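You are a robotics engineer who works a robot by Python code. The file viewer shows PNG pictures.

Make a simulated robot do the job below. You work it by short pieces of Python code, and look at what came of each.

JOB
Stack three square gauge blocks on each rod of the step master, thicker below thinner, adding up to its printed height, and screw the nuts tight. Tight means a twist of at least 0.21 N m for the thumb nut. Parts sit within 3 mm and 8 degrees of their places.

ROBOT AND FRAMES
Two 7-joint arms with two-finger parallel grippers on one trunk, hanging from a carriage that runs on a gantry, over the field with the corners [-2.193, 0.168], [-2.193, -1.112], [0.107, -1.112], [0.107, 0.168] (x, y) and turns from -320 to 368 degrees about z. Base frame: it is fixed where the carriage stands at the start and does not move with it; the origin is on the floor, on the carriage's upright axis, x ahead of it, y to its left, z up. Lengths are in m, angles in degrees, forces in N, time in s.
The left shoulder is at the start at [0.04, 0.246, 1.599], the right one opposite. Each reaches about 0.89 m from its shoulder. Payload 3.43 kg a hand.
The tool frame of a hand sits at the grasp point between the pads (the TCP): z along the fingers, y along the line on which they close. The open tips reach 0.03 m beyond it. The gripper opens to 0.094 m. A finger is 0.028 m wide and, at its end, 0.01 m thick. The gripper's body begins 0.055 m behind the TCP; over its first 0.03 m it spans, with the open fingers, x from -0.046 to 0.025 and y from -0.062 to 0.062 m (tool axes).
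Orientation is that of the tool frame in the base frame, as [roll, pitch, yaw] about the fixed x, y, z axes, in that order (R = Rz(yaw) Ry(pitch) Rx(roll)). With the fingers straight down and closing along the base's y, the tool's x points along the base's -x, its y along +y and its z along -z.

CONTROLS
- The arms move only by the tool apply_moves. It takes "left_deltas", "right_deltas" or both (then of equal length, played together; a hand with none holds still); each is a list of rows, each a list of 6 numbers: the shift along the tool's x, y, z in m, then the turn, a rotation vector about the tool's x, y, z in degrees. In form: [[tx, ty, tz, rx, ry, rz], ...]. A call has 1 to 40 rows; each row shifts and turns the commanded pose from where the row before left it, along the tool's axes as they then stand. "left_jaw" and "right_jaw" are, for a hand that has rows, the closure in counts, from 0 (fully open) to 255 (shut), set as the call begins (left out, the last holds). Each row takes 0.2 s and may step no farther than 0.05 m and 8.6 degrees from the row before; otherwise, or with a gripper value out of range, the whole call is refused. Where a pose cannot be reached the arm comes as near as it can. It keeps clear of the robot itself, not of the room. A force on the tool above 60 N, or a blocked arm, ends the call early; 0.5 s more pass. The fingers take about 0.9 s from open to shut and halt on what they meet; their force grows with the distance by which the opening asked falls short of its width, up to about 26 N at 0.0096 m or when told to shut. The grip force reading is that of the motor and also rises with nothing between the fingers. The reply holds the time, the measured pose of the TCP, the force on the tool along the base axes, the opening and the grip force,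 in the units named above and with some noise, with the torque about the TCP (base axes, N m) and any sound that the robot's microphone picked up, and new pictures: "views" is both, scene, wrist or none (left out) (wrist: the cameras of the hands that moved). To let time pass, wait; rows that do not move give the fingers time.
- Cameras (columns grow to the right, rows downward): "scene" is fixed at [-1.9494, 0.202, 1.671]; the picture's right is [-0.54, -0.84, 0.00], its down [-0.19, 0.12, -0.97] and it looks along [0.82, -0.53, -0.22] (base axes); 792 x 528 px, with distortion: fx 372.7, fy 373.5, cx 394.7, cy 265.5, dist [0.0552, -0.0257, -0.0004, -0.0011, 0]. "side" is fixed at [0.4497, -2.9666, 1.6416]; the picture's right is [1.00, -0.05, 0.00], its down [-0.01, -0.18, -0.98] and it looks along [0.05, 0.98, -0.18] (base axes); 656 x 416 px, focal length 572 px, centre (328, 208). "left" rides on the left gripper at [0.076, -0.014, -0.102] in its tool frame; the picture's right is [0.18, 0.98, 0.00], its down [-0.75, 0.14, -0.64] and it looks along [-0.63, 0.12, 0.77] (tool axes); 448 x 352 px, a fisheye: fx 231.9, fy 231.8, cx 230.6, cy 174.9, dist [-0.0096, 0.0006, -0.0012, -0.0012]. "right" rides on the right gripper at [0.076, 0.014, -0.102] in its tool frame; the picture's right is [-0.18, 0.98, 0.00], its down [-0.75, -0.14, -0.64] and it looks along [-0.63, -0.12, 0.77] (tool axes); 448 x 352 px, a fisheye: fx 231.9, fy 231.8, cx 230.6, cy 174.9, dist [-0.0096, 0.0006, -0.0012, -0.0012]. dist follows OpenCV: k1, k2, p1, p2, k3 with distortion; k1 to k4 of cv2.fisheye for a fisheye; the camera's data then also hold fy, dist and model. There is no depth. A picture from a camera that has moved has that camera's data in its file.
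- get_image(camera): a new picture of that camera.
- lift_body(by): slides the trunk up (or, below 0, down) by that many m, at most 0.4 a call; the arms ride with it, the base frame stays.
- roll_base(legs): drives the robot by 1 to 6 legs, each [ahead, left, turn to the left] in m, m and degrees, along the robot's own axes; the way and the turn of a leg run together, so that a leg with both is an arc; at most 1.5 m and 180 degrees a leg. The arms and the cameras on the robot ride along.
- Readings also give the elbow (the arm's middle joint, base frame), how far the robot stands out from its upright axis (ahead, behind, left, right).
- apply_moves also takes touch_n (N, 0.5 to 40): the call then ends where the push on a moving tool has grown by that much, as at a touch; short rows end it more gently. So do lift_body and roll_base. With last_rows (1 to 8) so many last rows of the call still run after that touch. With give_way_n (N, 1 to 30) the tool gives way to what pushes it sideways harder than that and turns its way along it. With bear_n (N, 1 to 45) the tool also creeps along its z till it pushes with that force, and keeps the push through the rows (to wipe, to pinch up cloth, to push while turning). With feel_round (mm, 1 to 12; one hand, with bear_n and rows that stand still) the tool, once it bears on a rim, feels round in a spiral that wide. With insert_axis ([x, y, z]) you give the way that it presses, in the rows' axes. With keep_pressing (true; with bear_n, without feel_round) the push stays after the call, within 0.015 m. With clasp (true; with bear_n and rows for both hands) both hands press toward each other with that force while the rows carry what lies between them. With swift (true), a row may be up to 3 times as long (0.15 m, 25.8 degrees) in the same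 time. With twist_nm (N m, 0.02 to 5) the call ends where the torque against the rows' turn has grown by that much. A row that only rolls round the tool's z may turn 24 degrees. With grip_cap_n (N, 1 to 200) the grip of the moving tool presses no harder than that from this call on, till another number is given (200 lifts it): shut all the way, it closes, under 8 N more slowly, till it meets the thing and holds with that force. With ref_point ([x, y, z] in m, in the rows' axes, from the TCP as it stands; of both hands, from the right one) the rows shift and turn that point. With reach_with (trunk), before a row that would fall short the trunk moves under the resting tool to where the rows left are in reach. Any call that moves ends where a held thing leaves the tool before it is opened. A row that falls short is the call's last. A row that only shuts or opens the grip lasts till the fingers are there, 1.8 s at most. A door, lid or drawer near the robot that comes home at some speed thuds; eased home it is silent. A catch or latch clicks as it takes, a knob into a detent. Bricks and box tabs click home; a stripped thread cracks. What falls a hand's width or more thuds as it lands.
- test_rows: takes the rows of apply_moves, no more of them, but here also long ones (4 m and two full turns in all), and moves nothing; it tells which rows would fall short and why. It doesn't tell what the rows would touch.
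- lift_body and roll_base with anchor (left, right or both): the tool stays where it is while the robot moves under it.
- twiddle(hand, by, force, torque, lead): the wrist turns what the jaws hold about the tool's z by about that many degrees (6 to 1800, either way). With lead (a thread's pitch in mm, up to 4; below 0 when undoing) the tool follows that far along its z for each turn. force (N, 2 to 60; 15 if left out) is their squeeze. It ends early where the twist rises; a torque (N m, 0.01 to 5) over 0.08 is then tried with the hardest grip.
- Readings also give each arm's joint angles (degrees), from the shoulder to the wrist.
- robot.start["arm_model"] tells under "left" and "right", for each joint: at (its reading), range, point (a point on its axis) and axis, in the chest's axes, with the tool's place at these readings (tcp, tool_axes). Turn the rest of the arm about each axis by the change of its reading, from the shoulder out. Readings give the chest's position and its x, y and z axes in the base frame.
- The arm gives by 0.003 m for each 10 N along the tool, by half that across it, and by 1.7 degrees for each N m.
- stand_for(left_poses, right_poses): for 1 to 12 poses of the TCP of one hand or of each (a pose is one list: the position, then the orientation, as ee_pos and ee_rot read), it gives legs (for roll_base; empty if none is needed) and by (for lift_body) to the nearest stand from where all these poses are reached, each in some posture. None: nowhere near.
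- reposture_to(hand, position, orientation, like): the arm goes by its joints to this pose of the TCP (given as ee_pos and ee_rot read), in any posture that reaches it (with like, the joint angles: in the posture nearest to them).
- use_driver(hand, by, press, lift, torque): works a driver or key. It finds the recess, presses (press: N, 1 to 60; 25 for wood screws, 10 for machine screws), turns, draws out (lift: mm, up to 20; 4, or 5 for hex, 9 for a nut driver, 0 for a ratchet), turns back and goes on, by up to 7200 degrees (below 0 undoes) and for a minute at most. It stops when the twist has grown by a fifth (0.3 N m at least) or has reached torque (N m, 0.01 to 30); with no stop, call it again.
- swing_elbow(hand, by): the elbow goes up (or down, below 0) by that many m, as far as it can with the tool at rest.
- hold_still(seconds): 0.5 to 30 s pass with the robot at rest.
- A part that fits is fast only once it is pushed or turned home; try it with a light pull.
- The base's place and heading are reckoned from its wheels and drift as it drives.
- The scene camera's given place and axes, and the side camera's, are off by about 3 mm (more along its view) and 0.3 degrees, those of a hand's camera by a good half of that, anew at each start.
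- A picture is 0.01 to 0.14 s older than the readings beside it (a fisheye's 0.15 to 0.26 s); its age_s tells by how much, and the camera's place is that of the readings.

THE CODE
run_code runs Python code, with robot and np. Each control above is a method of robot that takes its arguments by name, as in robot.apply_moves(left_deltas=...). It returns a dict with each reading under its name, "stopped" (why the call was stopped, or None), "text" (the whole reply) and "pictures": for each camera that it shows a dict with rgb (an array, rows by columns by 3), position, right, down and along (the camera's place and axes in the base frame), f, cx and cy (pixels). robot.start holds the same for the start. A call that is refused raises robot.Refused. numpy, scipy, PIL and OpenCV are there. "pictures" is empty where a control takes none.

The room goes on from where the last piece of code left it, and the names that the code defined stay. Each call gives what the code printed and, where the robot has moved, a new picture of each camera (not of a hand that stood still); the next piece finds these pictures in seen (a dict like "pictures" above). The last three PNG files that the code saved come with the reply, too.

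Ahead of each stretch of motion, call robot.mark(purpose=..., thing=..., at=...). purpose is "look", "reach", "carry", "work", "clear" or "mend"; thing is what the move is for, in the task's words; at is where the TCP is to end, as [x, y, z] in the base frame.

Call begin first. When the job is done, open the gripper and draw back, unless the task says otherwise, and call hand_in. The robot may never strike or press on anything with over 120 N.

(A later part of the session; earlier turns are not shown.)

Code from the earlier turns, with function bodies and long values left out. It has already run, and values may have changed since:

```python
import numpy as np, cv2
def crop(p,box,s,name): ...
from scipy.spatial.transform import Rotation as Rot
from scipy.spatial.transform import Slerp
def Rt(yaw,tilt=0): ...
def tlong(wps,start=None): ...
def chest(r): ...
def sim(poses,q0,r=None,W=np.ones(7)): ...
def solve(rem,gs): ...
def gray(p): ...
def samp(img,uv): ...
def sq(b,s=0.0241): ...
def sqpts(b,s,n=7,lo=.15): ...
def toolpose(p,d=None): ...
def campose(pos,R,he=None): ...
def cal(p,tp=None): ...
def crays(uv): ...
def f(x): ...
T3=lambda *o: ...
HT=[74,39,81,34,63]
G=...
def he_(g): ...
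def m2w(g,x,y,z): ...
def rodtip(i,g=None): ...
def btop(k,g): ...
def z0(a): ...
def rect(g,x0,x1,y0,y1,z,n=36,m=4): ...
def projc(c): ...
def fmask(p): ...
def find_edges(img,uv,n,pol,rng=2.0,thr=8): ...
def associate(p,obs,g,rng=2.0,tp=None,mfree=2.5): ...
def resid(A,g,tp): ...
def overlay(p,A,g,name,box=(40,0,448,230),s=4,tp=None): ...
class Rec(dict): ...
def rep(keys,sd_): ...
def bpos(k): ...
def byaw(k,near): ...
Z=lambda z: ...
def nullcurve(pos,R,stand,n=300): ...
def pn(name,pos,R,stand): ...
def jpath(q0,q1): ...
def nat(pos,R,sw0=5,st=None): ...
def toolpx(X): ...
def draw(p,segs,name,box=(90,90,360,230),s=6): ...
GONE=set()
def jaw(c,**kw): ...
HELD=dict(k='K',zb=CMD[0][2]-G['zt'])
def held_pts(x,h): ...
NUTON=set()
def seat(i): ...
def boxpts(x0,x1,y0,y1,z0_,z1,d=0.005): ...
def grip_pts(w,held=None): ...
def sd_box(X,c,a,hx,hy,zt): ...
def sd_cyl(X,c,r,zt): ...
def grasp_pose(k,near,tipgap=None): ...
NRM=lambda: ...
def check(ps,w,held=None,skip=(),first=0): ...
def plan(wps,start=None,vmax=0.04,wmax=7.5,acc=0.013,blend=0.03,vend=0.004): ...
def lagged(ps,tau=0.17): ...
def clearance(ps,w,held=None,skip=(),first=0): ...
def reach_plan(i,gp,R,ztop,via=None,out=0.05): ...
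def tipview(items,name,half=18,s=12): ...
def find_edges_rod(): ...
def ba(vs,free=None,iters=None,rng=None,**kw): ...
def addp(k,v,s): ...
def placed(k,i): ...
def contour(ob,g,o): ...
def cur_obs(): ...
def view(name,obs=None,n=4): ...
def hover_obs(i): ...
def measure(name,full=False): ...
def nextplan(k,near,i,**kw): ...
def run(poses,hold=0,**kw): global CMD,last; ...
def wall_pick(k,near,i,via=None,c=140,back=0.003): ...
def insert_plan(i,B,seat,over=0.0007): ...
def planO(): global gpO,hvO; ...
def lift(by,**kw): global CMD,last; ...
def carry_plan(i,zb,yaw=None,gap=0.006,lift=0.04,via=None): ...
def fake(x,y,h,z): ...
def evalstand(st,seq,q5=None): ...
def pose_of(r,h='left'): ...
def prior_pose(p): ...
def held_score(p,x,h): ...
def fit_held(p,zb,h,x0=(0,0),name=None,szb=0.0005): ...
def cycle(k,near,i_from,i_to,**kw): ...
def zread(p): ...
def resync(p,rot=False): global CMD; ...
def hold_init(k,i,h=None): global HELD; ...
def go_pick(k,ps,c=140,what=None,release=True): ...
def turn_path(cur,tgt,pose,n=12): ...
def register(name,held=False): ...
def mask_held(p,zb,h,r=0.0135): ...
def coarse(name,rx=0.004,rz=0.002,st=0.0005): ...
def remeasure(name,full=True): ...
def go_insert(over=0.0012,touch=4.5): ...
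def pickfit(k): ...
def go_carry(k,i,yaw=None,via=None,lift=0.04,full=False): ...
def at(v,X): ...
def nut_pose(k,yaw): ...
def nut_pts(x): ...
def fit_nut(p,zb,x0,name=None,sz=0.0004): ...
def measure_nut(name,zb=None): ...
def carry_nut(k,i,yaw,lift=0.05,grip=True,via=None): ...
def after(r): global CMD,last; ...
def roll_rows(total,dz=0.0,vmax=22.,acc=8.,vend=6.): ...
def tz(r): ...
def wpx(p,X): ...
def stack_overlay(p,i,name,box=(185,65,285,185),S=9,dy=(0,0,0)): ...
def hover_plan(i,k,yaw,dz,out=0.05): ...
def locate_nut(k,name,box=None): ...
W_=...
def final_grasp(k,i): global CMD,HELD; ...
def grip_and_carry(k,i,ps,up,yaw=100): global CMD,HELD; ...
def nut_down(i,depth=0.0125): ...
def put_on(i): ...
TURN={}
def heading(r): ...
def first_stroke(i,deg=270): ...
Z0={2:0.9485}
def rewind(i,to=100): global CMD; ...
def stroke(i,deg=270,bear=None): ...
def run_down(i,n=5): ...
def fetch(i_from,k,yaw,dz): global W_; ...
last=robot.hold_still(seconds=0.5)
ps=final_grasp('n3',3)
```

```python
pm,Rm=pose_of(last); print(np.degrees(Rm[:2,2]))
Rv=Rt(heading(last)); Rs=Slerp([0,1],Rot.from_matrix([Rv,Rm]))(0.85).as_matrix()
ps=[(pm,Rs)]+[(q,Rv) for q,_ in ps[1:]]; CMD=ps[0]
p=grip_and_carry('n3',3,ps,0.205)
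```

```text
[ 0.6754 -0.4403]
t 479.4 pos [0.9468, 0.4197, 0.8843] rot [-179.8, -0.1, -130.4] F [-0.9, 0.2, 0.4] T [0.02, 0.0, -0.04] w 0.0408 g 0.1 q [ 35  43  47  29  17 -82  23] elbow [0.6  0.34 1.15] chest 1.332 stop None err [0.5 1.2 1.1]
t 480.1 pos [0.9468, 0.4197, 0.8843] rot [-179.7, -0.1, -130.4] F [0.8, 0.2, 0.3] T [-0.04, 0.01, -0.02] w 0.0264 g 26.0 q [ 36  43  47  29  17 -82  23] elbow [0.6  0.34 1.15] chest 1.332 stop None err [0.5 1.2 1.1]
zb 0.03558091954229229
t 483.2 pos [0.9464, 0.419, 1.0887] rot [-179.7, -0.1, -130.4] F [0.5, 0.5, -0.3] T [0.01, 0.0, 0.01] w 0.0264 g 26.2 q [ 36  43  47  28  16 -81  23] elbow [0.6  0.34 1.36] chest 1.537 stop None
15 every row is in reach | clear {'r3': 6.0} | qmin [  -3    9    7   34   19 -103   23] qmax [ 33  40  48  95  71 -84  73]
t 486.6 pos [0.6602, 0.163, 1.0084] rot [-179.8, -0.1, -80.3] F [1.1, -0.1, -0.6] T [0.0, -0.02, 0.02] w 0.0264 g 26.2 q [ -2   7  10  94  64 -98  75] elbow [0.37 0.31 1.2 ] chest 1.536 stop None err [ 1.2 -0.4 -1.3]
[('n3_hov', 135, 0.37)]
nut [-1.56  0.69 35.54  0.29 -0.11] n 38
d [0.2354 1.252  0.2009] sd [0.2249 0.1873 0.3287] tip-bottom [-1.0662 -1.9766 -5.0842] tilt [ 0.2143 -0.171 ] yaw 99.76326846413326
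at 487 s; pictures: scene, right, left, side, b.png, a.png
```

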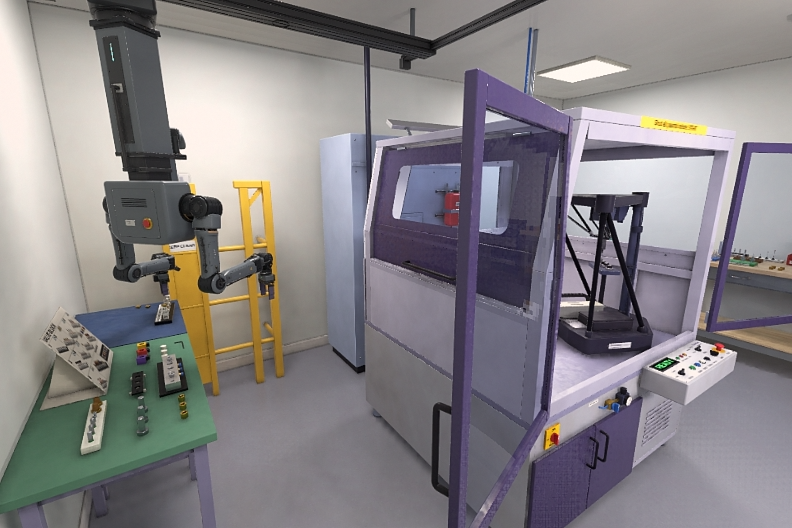

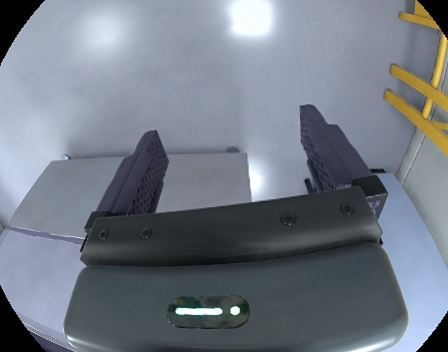

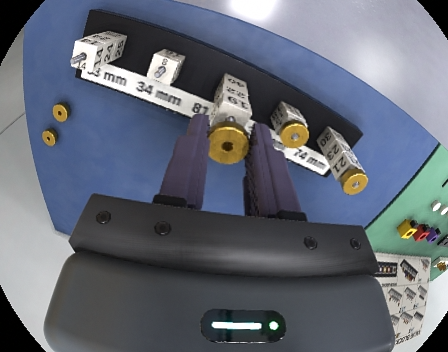

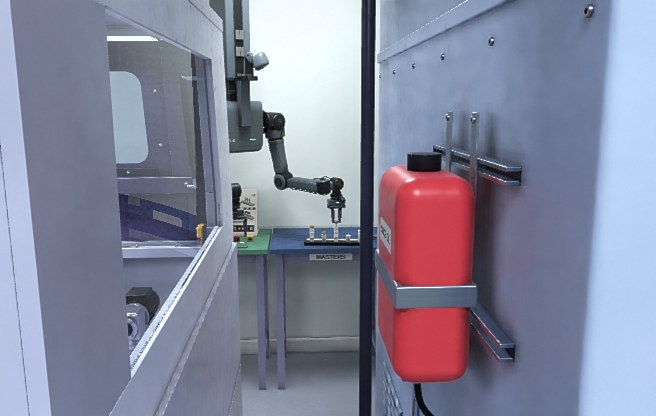

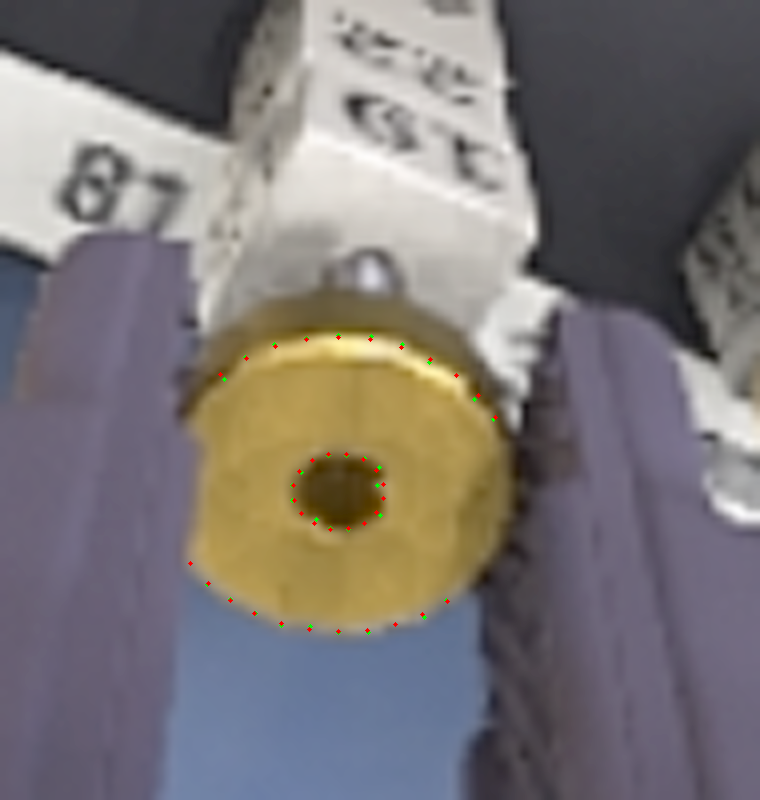

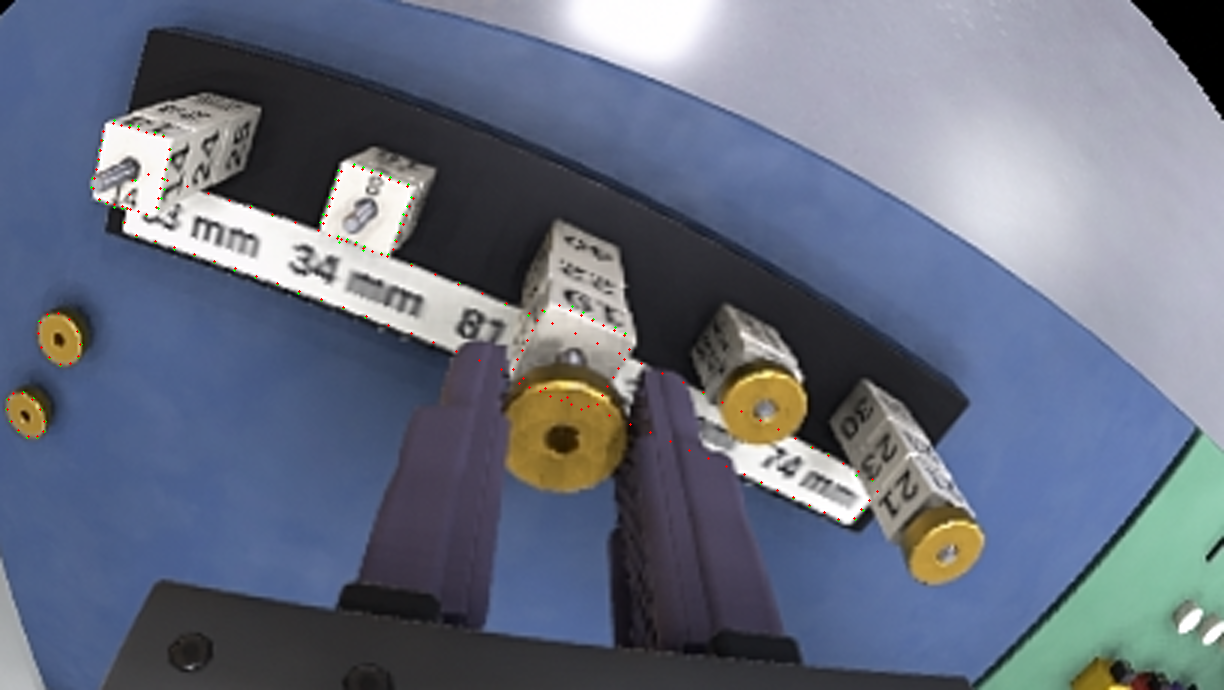

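```python
HELD['B']=HELD['B']+np.array([0.00005,-0.0003,0.0005]); HELD['zb']-=0.0005
dep=put_on(3)
```

```text
t 489.2 pos [0.658, 0.1623, 0.9897] rot [-179.7, 0.0, -80.3] F [0.4, 0.8, -0.1] T [0.04, -0.02, 0.02] w 0.0263 g 26.0 q [  0   3  14  91  63 -93  72] elbow [0.36 0.29 1.2 ] chest 1.536 stop stopped in row 9 (left hand): the force on the tool changed by as much err [-1.2 -0.4 -1. ]
bottom below tip 13.530536888144539
at 489 s; pictures: scene, left, side
```

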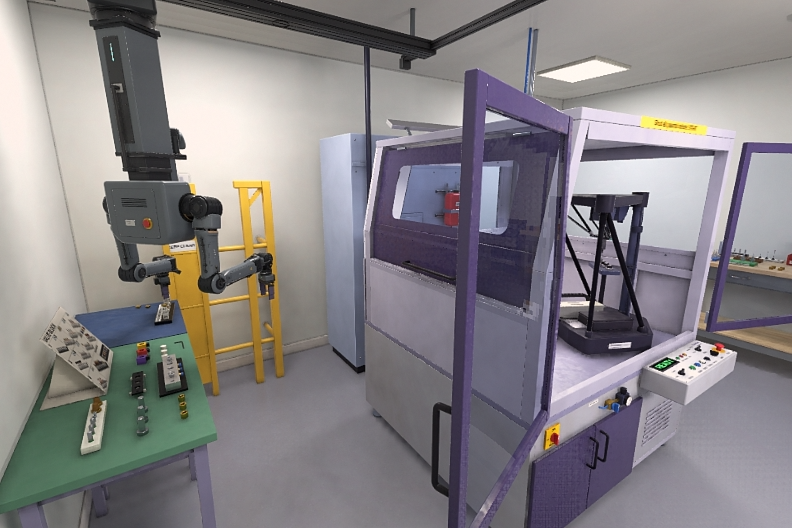

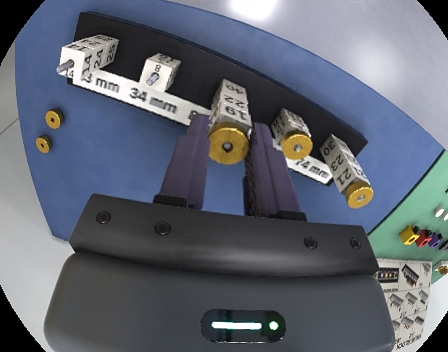

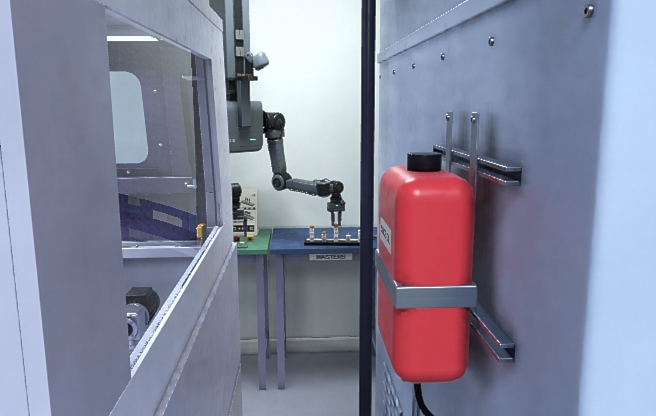

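```python
def first_stroke(i,deg=300,ex=-0.0005):
    rows=roll_rows(deg,0,vmax=21,acc=7,vend=7)
    t=robot.test_rows(left_deltas=rows)['text']; print(t)
    if not t.startswith('every'): return
    Z0[i]=pose_of(last)[0][2]
    robot.mark(purpose='work',thing='thumb nut on the %d mm rod'%HT[i-1],at=np.r_[rodtip(i)[:2],seat(i)+HELD['zb']].tolist())
    h0=heading(last); r=robot.apply_moves(left_deltas=rows,bear_n=4,twist_nm=0.25,ref_point=[ex,0.0001,0.0]); after(r)
    TURN[i]=(h0-heading(r))%360; print('turned',TURN[i],'gap',(pose_of(r)[0][2]-HELD['zb']-seat(i))*1000); return r
def rewind(i,to=110,dx=0.0):
    r=robot.apply_moves(left_deltas=[[0]*6],left_jaw=158); pm,Rm=pose_of(r)
    h=heading(r); h=h-360 if h>130 else h
    ztgt=max(Z0[i]-TURN[i]/360*0.001,seat(i)+0.0348)
    rows=roll_rows(-(to-h),pm[2]-ztgt,vmax=23.5,acc=9,vend=8); rows[0][0]=dx
    r=robot.apply_moves(left_deltas=rows); after(r); return r
def stroke(i,deg=300,bear=None,slow=0):
    r=robot.apply_moves(left_deltas=[[0]*6],left_jaw=197); print('grip',r['left_grip_width'],r['left_finger_force'],r['left_wrist_force']); h0=heading(r)
    kw=dict(bear_n=bear) if bear else {}
    rows=roll_rows(deg,0 if bear else deg/360*0.001,vmax=21,acc=7,vend=7)+[[0,0,5/360*0.001,0,0,5.]]*slow
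    r=robot.apply_moves(left_deltas=rows,twist_nm=0.14,**kw); after(r)
    TURN[i]+=(h0-heading(r))%360; print('turned',TURN[i],'tips over stack',(pose_of(r)[0][2]-0.0305-seat(i))*1000); return r
def bad(r): return r is None or r['stopped'] or max(abs(v) for v in r['left_wrist_force'])>12
def screw(i,ex=-0.0005):
    r=first_stroke(i,300,ex)
    if bad(r): return r
    rewind(i,dx=ex); r=stroke(i,bear=3)
    for s in range(2):
        if bad(r): return r
        rewind(i); r=stroke(i)
    if bad(r): return r
    rewind(i); return stroke(i,1410-TURN[i],slow=20)
r=screw(3,-0.0009)
p=view('n3_s'); crop(p,(195,105,265,175),10,'c2.png')
```

```text
every row is in reach
t 493.1 pos [0.6607, 0.1638, 0.99] rot [-179.9, 0.0, -20.4] F [-2.2, 1.5, 7.5] T [-0.02, 0.07, 0.05] w 0.0261 g 26.2 q [   5    0   44   88  -77  -94 -118] elbow [0.37 0.27 1.2 ] chest 1.536 stop None
   ["left joints allow a turn about the tool's z of: [60.0, -360.0]"] None
turned 300.1 gap 2.8421293421808658
t 498.4 pos [0.6587, 0.1623, 0.9864] rot [-180.0, 0.0, -69.0] F [0.2, -0.1, 0.0] T [0.01, 0.0, 0.02] w 0.0359 g 0.2 q [  2   3  14  88  71 -93  76] elbow [0.37 0.28 1.2 ] chest 1.536 stop None
   ["left joints allow a turn about the tool's z of: [360.0, -110.0]"] None
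grip 0.027 16.2 [1.0, 0.1, 0.1]
t 502.9 pos [0.6586, 0.1624, 0.9849] rot [-179.7, -0.5, -9.4] F [-0.4, 1.6, 7.1] T [0.0, 0.09, 0.01] w 0.0270 g 16.5 q [   3    0   42   88  -71  -92 -111] elbow [0.36 0.28 1.2 ] chest 1.536 stop None
   ["left joints allow a turn about the tool's z of: [70.0, -360.0]"] None
turned 599.9973820154278 tips over stack 2.323048884473211
t 507.6 pos [0.6576, 0.1613, 0.9874] rot [-179.9, 0.0, -69.9] F [0.1, 0.6, -1.1] T [-0.01, -0.03, -0.01] w 0.0362 g 0.1 q [  1   3  14  89  68 -92  77] elbow [0.36 0.28 1.2 ] chest 1.536 stop None
   ["left joints allow a turn about the tool's z of: [360.0, -110.0]"] None
grip 0.0263 13.8 [0.7, -0.6, 0.1]
t 512.1 pos [0.6599, 0.1638, 0.9861] rot [-179.6, -0.2, -10.5] F [-0.4, 1.4, 4.8] T [-0.02, 0.09, 0.03] w 0.0262 g 13.2 q [   3    0   42   89  -69  -92 -114] elbow [0.36 0.28 1.2 ] chest 1.536 stop None
   ["left joints allow a turn about the tool's z of: [70.0, -360.0]"] None
turned 900.5959857321775 tips over stack 3.52304888447319
t 516.7 pos [0.6593, 0.1626, 0.9872] rot [-179.9, 0.2, -69.3] F [0.1, 0.0, -0.5] T [0.02, -0.01, -0.02] w 0.0355 g 0.0 q [  2   3  14  89  70 -93  76] elbow [0.36 0.29 1.2 ] chest 1.536 stop None
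   ["left joints allow a turn about the tool's z of: [360.0, -110.0]"] None
grip 0.0274 15.7 [-1.3, -0.3, 0.6]
t 521.1 pos [0.6586, 0.1634, 0.9852] rot [-179.7, -0.1, -9.9] F [3.2, 2.6, -0.3] T [0.03, 0.01, 0.01] w 0.0264 g 13.2 q [   3    0   42   88  -71  -92 -111] elbow [0.36 0.28 1.2 ] chest 1.536 stop None
   ["left joints allow a turn about the tool's z of: [70.0, -360.0]"] None
turned 1200.7959857257974 tips over stack 2.623048884473178
t 525.5 pos [0.6598, 0.162, 0.9853] rot [-179.9, -0.1, -69.9] F [-0.5, -0.5, -0.2] T [-0.01, 0.02, 0.0] w 0.0353 g 0.1 q [  1   3  14  89  68 -92  77] elbow [0.36 0.28 1.2 ] chest 1.536 stop None
   ["left joints allow a turn about the tool's z of: [360.0, -110.0]"] None
grip 0.027 15.5 [0.5, -0.2, 0.4]
t 532.7 pos [0.659, 0.164, 0.984] rot [-179.7, -0.4, 28.7] F [-0.4, 1.0, -0.2] T [-0.02, 0.0, -0.11] w 0.0263 g 13.1 q [  1  -1  40  92 -55 -92 -87] elbow [0.35 0.28 1.2 ] chest 1.536 stop stopped in row 23 (left hand): the torque grew by the amount asked; the commanded pose is now the measured one
   ["left joints allow a turn about the tool's z of: [110.0, -360.0]", 'stopped in row 23 (left hand): the torque grew by the amount asked; the commanded pose is now the measured one'] None
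turned 1462.194065861583 tips over stack 1.4230488844731992
at 533 s; pictures: scene, left, side, c2.png
```

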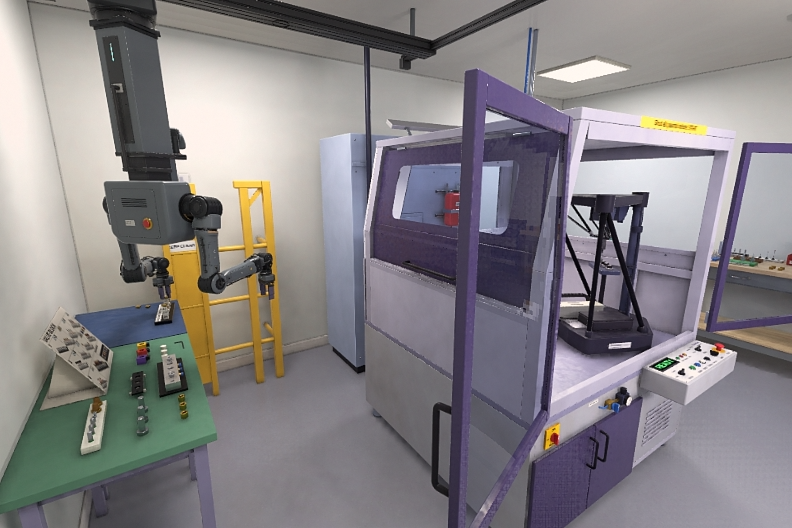

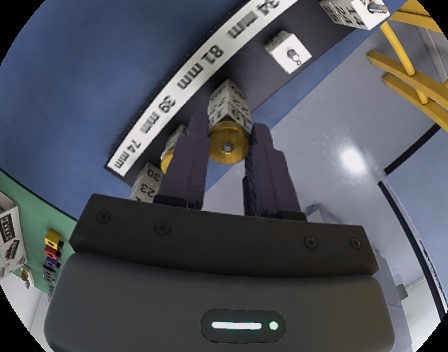

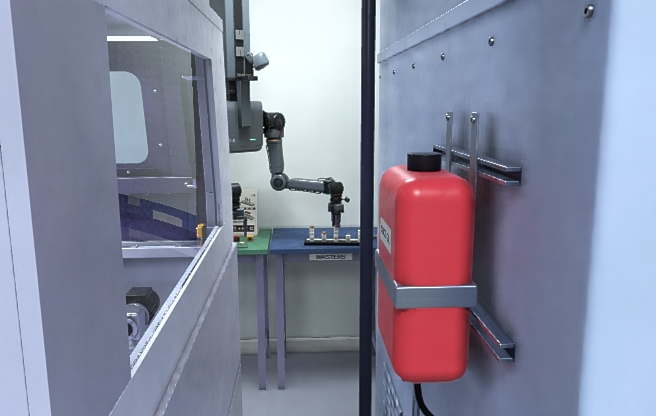

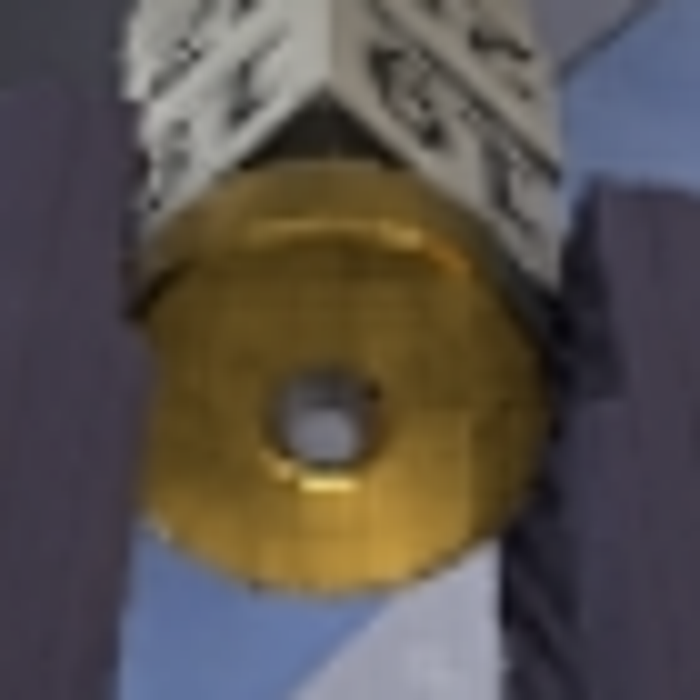

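```python
def tighten(i,k,pull=0.0025):
    r=robot.apply_moves(left_deltas=[[0,0,-pull,0,0,0],[0]*6,[0]*6]); after(r)
    r=robot.twiddle(hand='left',by=150,force=26,torque=0.31,lead=1.0); after(r)
    p=measure_nut(k+'_done'); stack_overlay(p,i,'s.png'); return r
r=tighten(3,'n3')
```

```text
t 533.3 pos [0.659, 0.164, 0.984] rot [-179.7, -0.3, 29.1] F [1.1, 2.3, -4.5] T [0.0, -0.01, -0.05] w 0.0263 g 13.0 q [  1  -1  39  92 -54 -92 -86] elbow [0.35 0.28 1.2 ] chest 1.536 stop None
   ["left joints allow a turn about the tool's z of: [110.0, -360.0]"] [1.5, 2.01, -5.45]
t 544.4 pos [0.6588, 0.1641, 0.9838] rot [-179.8, -0.3, 12.5] F [0.6, 0.4, 0.2] T [-0.01, 0.02, -0.02] w 0.0409 g 0.0 q [  2   0  41  90 -62 -92 -96] elbow [0.35 0.28 1.2 ] chest 1.536 stop the twist at the wrist rose to the torque asked for
   ['fingers rolled: 1.0', 'strokes: 2', 'stopped: the twist at the wrist rose to the torque asked for'] [0.25, -0.09, 0.0]
[('n3_done', 56, 0.29)]
nut [-1.46  0.87 35.01  0.52  0.36] n 35
d [-1.1516  0.2912 -0.925 ] sd [0.1758 0.2073 0.619 ] tip-bottom [ 2.0927  0.6317 19.2469] tilt [0.2766 0.2147] yaw -167.27366462102347
at 544 s; pictures: scene, left, side, b.png, a.png, s.png
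```

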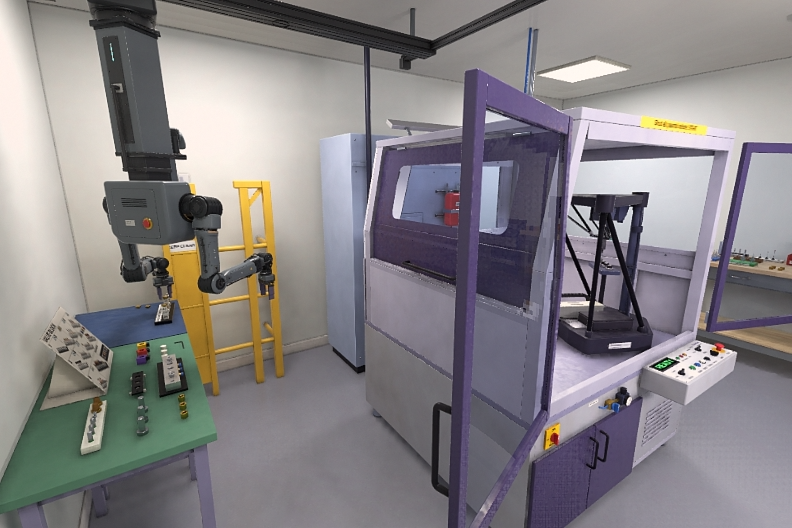

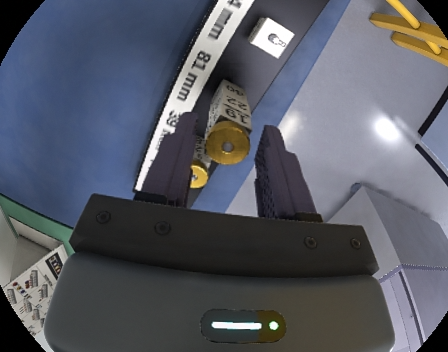

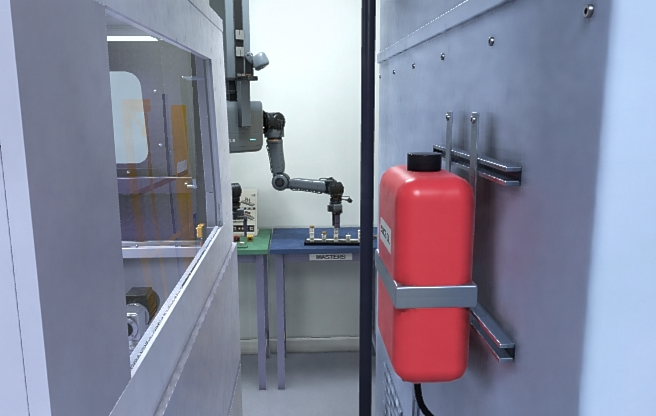

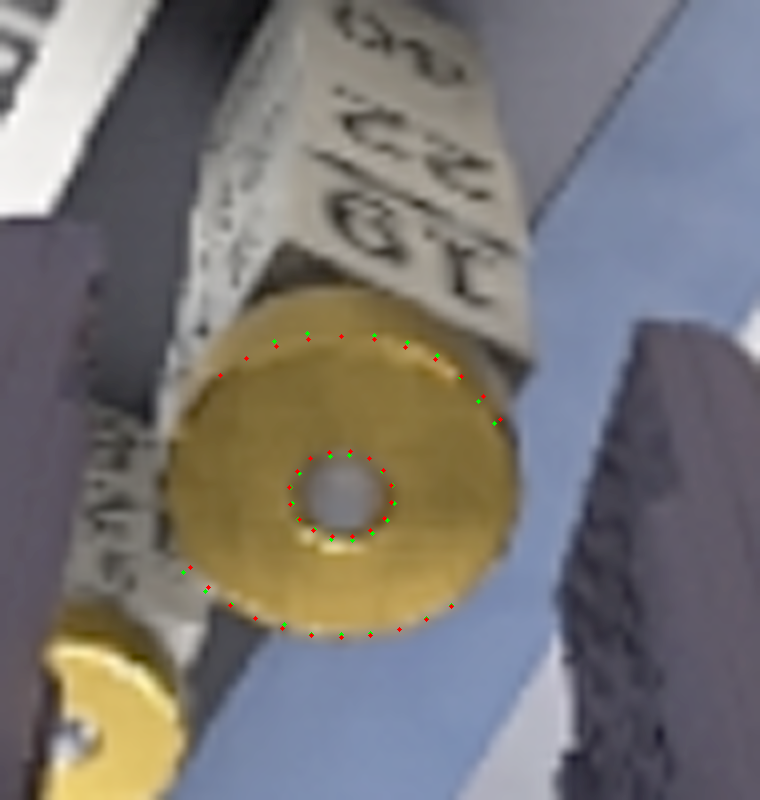

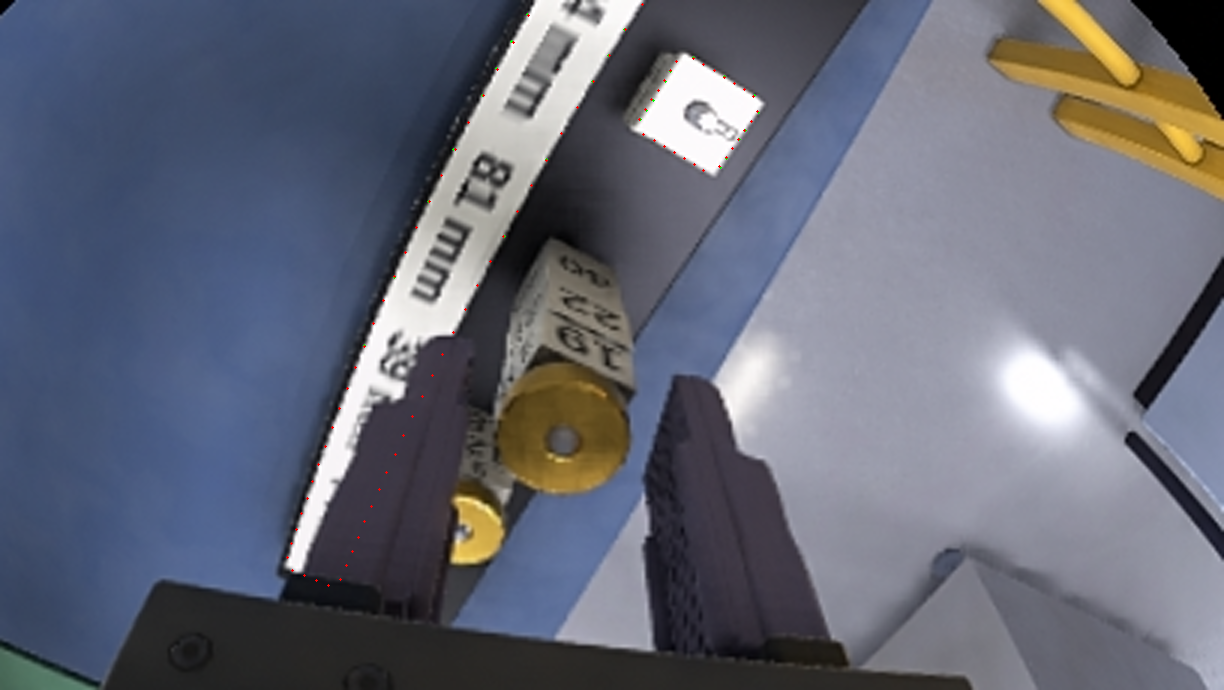

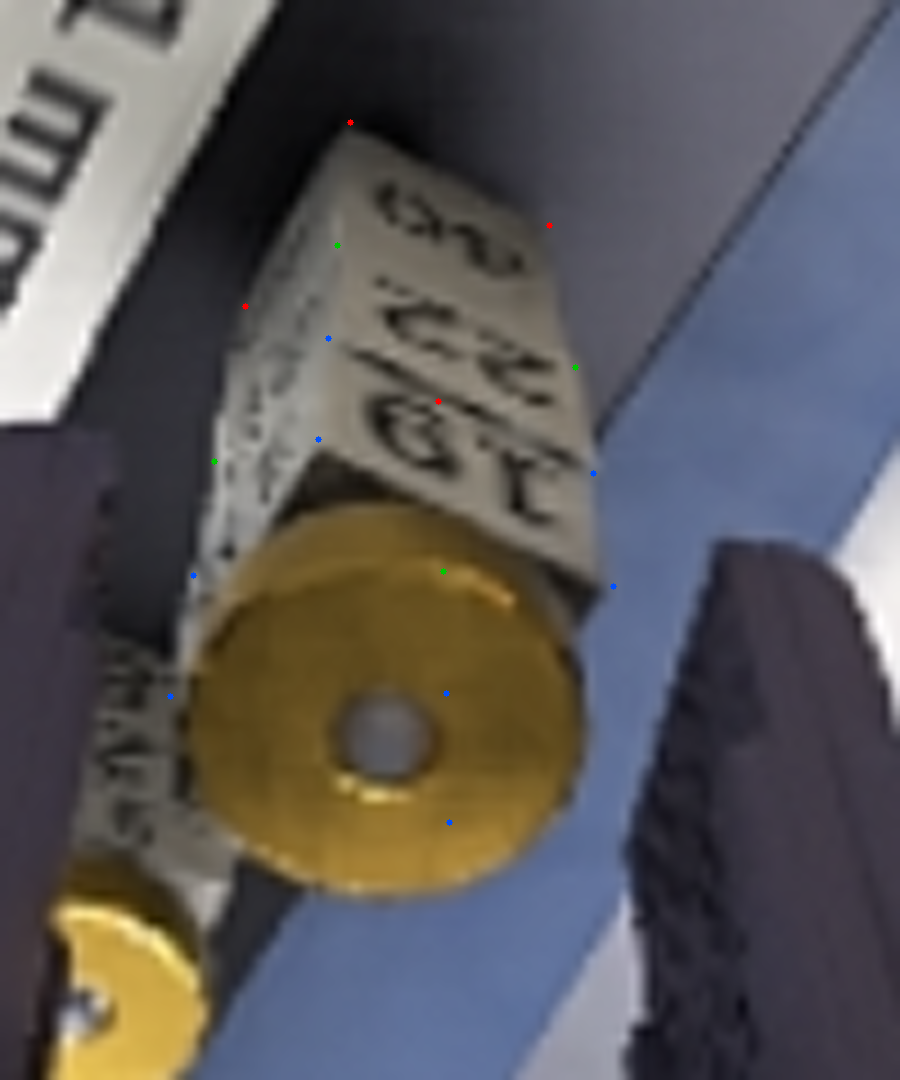

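```python
NUTON.add(3) if isinstance(NUTON,set) else NUTON.append(3)
def set_cmd():
    global CMD
    pm,Rm=pose_of(last); Rv=Rt(heading(last)); CMD=(pm,Slerp([0,1],Rot.from_matrix([Rv,Rm]))(0.6).as_matrix())
set_cmd()
x=fetch(3,'n5',-35,0.13)
```

```text
25 every row is in reach | clear {'nut3': 7.5, 'r3': 14.2} | qmin [   3   -6   43   43  -66 -101 -107] qmax [ 26  29  56  95  -1 -81 -36]
t 549.8 pos [0.9037, 0.3112, 1.0146] rot [-179.9, 0.0, 145.1] F [0.5, 0.3, 0.4] T [0.0, 0.02, 0.01] w 0.0409 g 0.0 q [ 26  29  44  43  -1 -82 -35] elbow [0.55 0.3  1.29] chest 1.536 stop None err [0.7 0.2 1.4]
pred [  0.5   0.5 165.6] fit [  1.7   1.2 165.3] n 21 world [0.9019 0.314  0.8493]
at 550 s; pictures: scene, left, side, b.png
```

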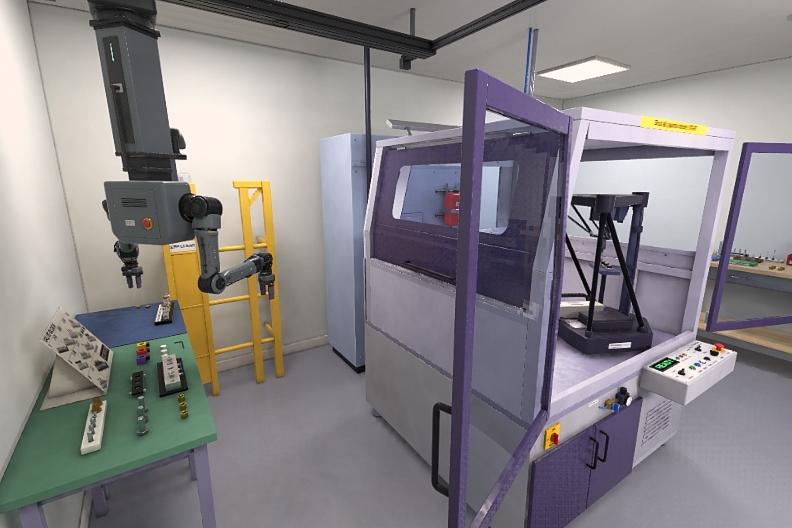

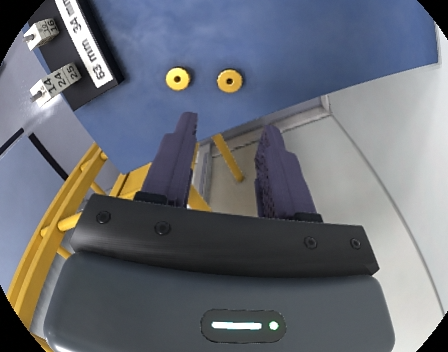

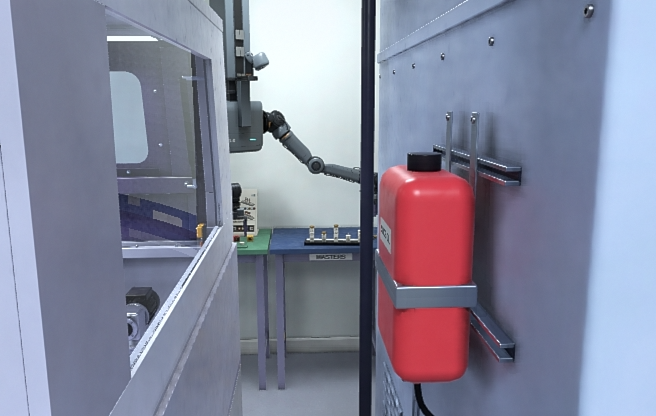

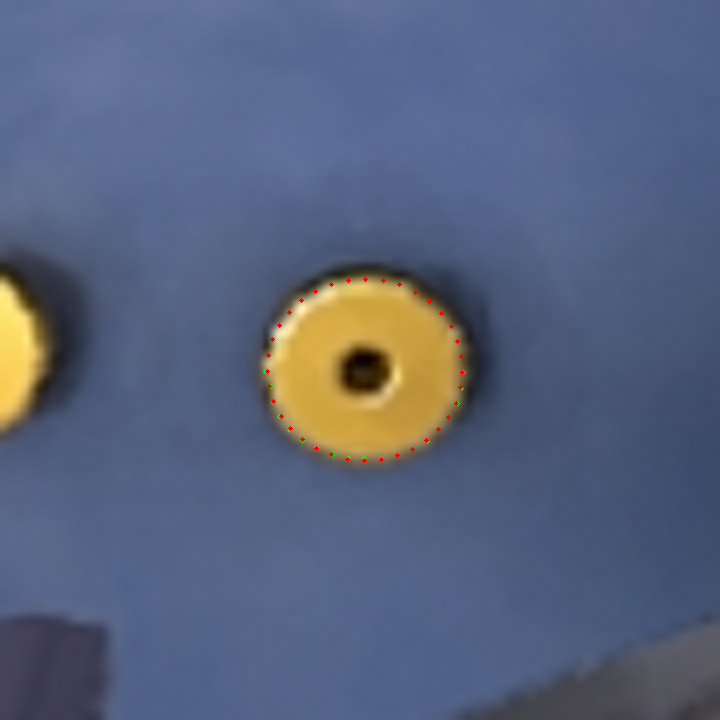

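```python
lift(-(pose_of(last)[0][2]-0.901)); last=robot.hold_still(seconds=0.5)
ps=final_grasp('n5',4); check(ps,0.042,skip=('n5',))
HELD=dict(k='n5',zb=0.0345,x=0.,h=G['nh'],i=4); C0=CMD; CMD=(ps[-1][0]+Z(0.04),ps[-1][1]); GONE.add('n5')
q=carry_plan(4,0.0345,100,lift=0); print(clearance(q,0.028,(0.0345,G['nh']))); print(len(q)); CMD=C0; GONE.discard('n5')
```

```text
t 551.7 pos [0.9036, 0.3104, 0.9016] rot [180.0, -0.2, 145.0] F [0.1, 0.3, -0.1] T [0.0, -0.02, 0.0] w 0.0409 g 0.1 q [ 26  29  44  44  -1 -82 -36] elbow [0.55 0.3  1.18] chest 1.423 stop None
pred [ 1.7  1.7 52.4] fit [ 1.6  2.4 52.1] n 21 world [0.9023 0.3145 0.8493]
corr [ -0.7   2.5 -18.2] every row is in reach
6 every row is in reach | clear {'n4': 13.4} | qmin [ 26  29  44  38  -1 -81 -36] qmax [ 27  30  44  43  -1 -78 -36]
{'r4': 6.0}
25
at 552 s; pictures: scene, right, left, side, b.png
```

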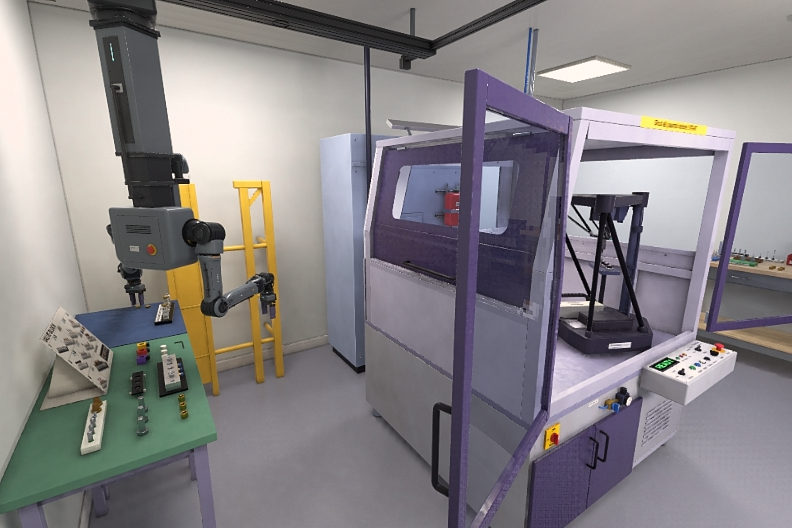

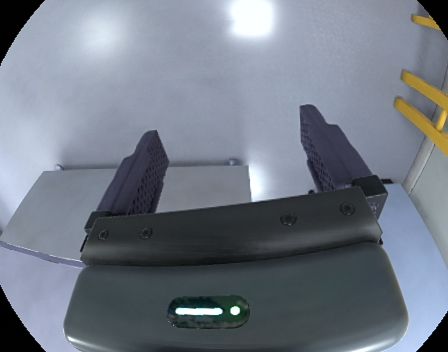

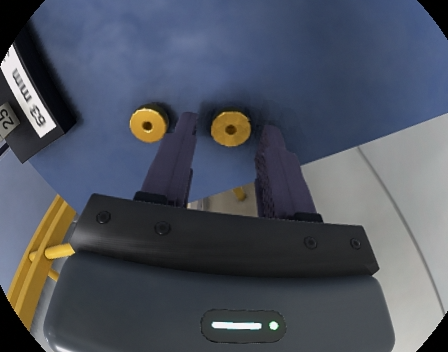

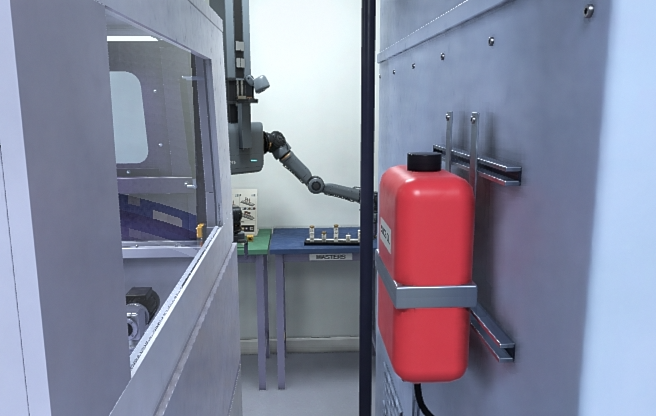

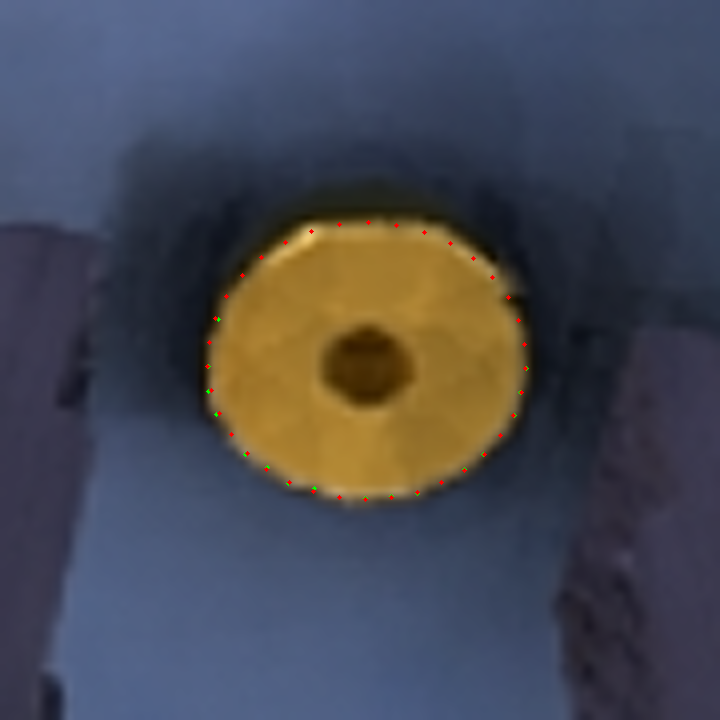

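```python
p=grip_and_carry('n5',4,ps,0.045,yaw=108)
```

```text
t 553.4 pos [0.9025, 0.313, 0.8825] rot [180.0, -0.3, 145.0] F [0.1, -0.3, -0.1] T [-0.01, -0.01, -0.02] w 0.0409 g 0.0 q [ 27  30  44  39  -1 -78 -36] elbow [0.55 0.3  1.18] chest 1.423 stop None err [-0.2  0.1 -0.7]
t 554.2 pos [0.9027, 0.3134, 0.8825] rot [180.0, -0.2, 145.0] F [0.5, -0.6, 0.6] T [-0.03, 0.03, 0.02] w 0.0266 g 26.0 q [ 27  30  44  38  -1 -78 -36] elbow [0.55 0.3  1.18] chest 1.423 stop None err [ 0.   0.5 -0.7]
zb 0.033780919542292266
t 555.4 pos [0.9029, 0.3135, 0.9269] rot [180.0, -0.2, 145.0] F [-0.5, -0.8, -1.2] T [-0.01, -0.01, 0.01] w 0.0266 g 26.2 q [ 27  30  44  38  -1 -78 -36] elbow [0.56 0.3  1.22] chest 1.466 stop None
26 every row is in reach | clear {'r4': 6.0} | qmin [   9   14    2   40    0 -109  -35] qmax [ 26  29  45  81  84 -79  68]
t 561.1 pos [0.7243, 0.1554, 0.9609] rot [179.9, 0.2, -72.3] F [0.2, -0.2, -0.3] T [-0.01, -0.01, 0.01] w 0.0266 g 25.8 q [   8   12   12   84   65 -101   79] elbow [0.43 0.29 1.15] chest 1.467 stop None err [-2.4 -1.1 -0. ]
[('n5_hov', 83, 0.3)]
nut [-0.35  0.64 33.78  0.05  0.05] n 37
d [ 1.6333  0.802  -0.2317] sd [0.1572 0.2059 0.3797] tip-bottom [ 0.856   0.2819 -6.3516] tilt [-0.2161  0.1862] yaw 107.76255862998221
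at 561 s; pictures: scene, right, left, side, b.png, a.png
```

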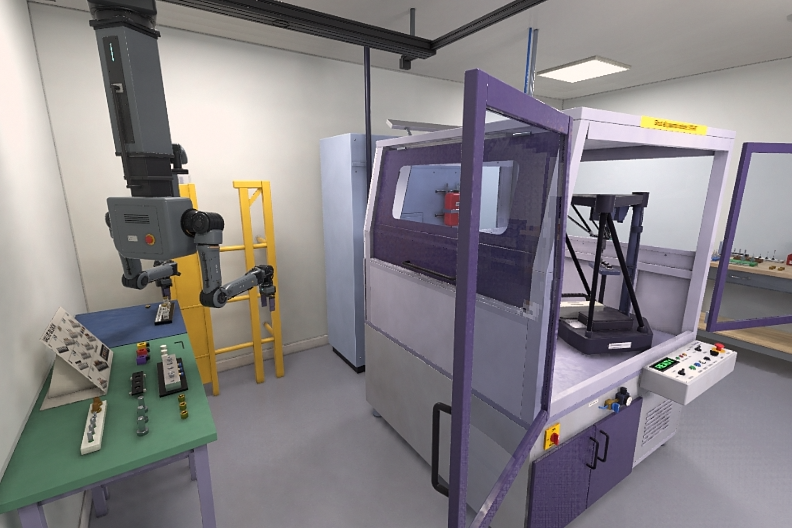

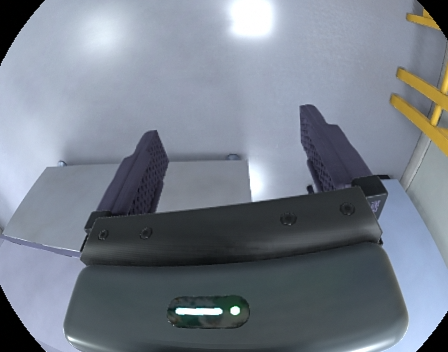

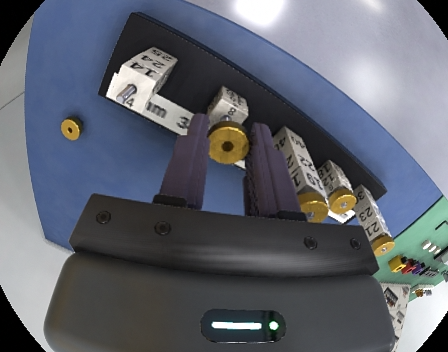

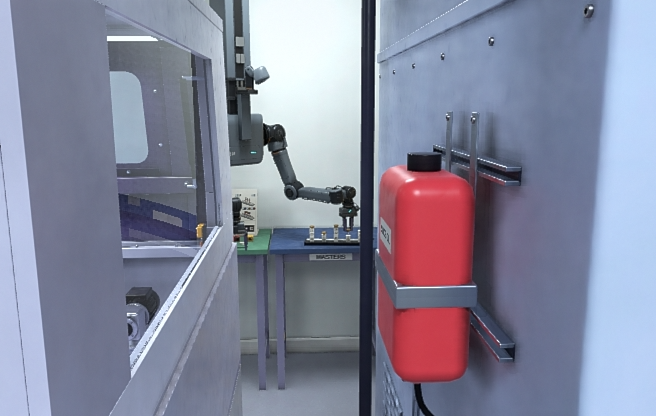

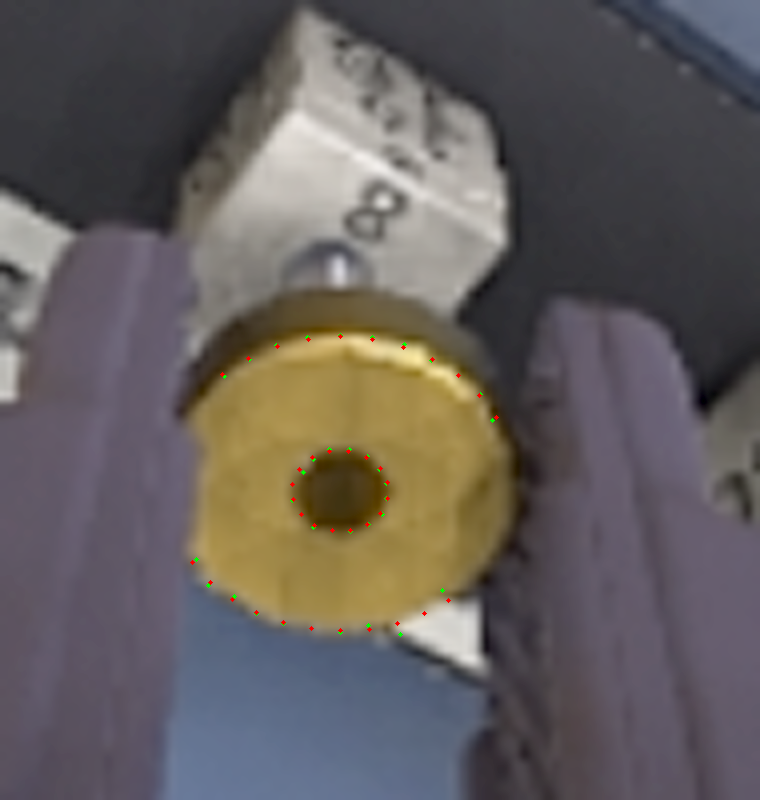

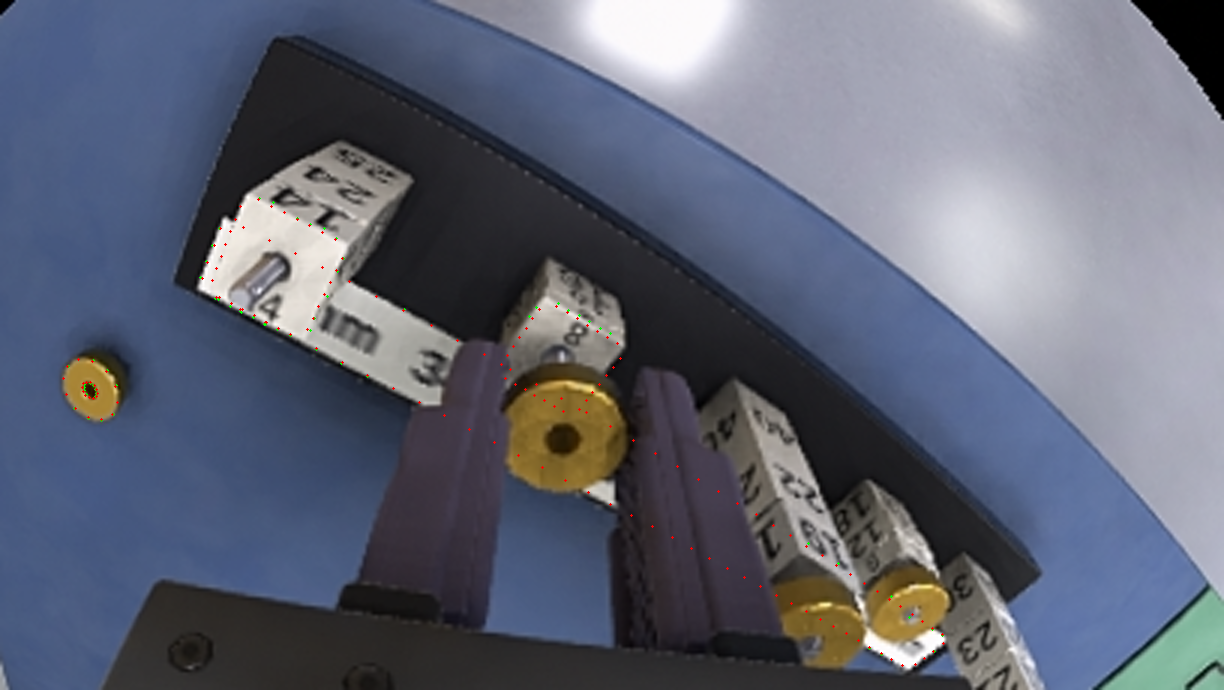

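```python
P=np.r_[rodtip(4)[:2],seat(4)+0.032]
sw=[(P,Rt(a)) for a in np.arange(110,-200,-10)]; print(clearance(sw,0.042,skip=('s4','r4')))
dep=put_on(4)
print(robot.test_rows(left_deltas=roll_rows(300))['text'])
```

```text
{'nut3': 13.3}
t 563.8 pos [0.7265, 0.1567, 0.9425] rot [179.9, 0.2, -72.3] F [0.0, -0.7, 0.3] T [0.0, 0.04, -0.03] w 0.0267 g 26.4 q [ 10   9  16  80  63 -96  77] elbow [0.42 0.27 1.14] chest 1.467 stop stopped in row 9 (left hand): the force on the tool changed by as much  err [-0.5  0.3  0.1]
bottom below tip 12.43053688814455
every row is in reach
at 564 s; pictures: scene, left, side
```

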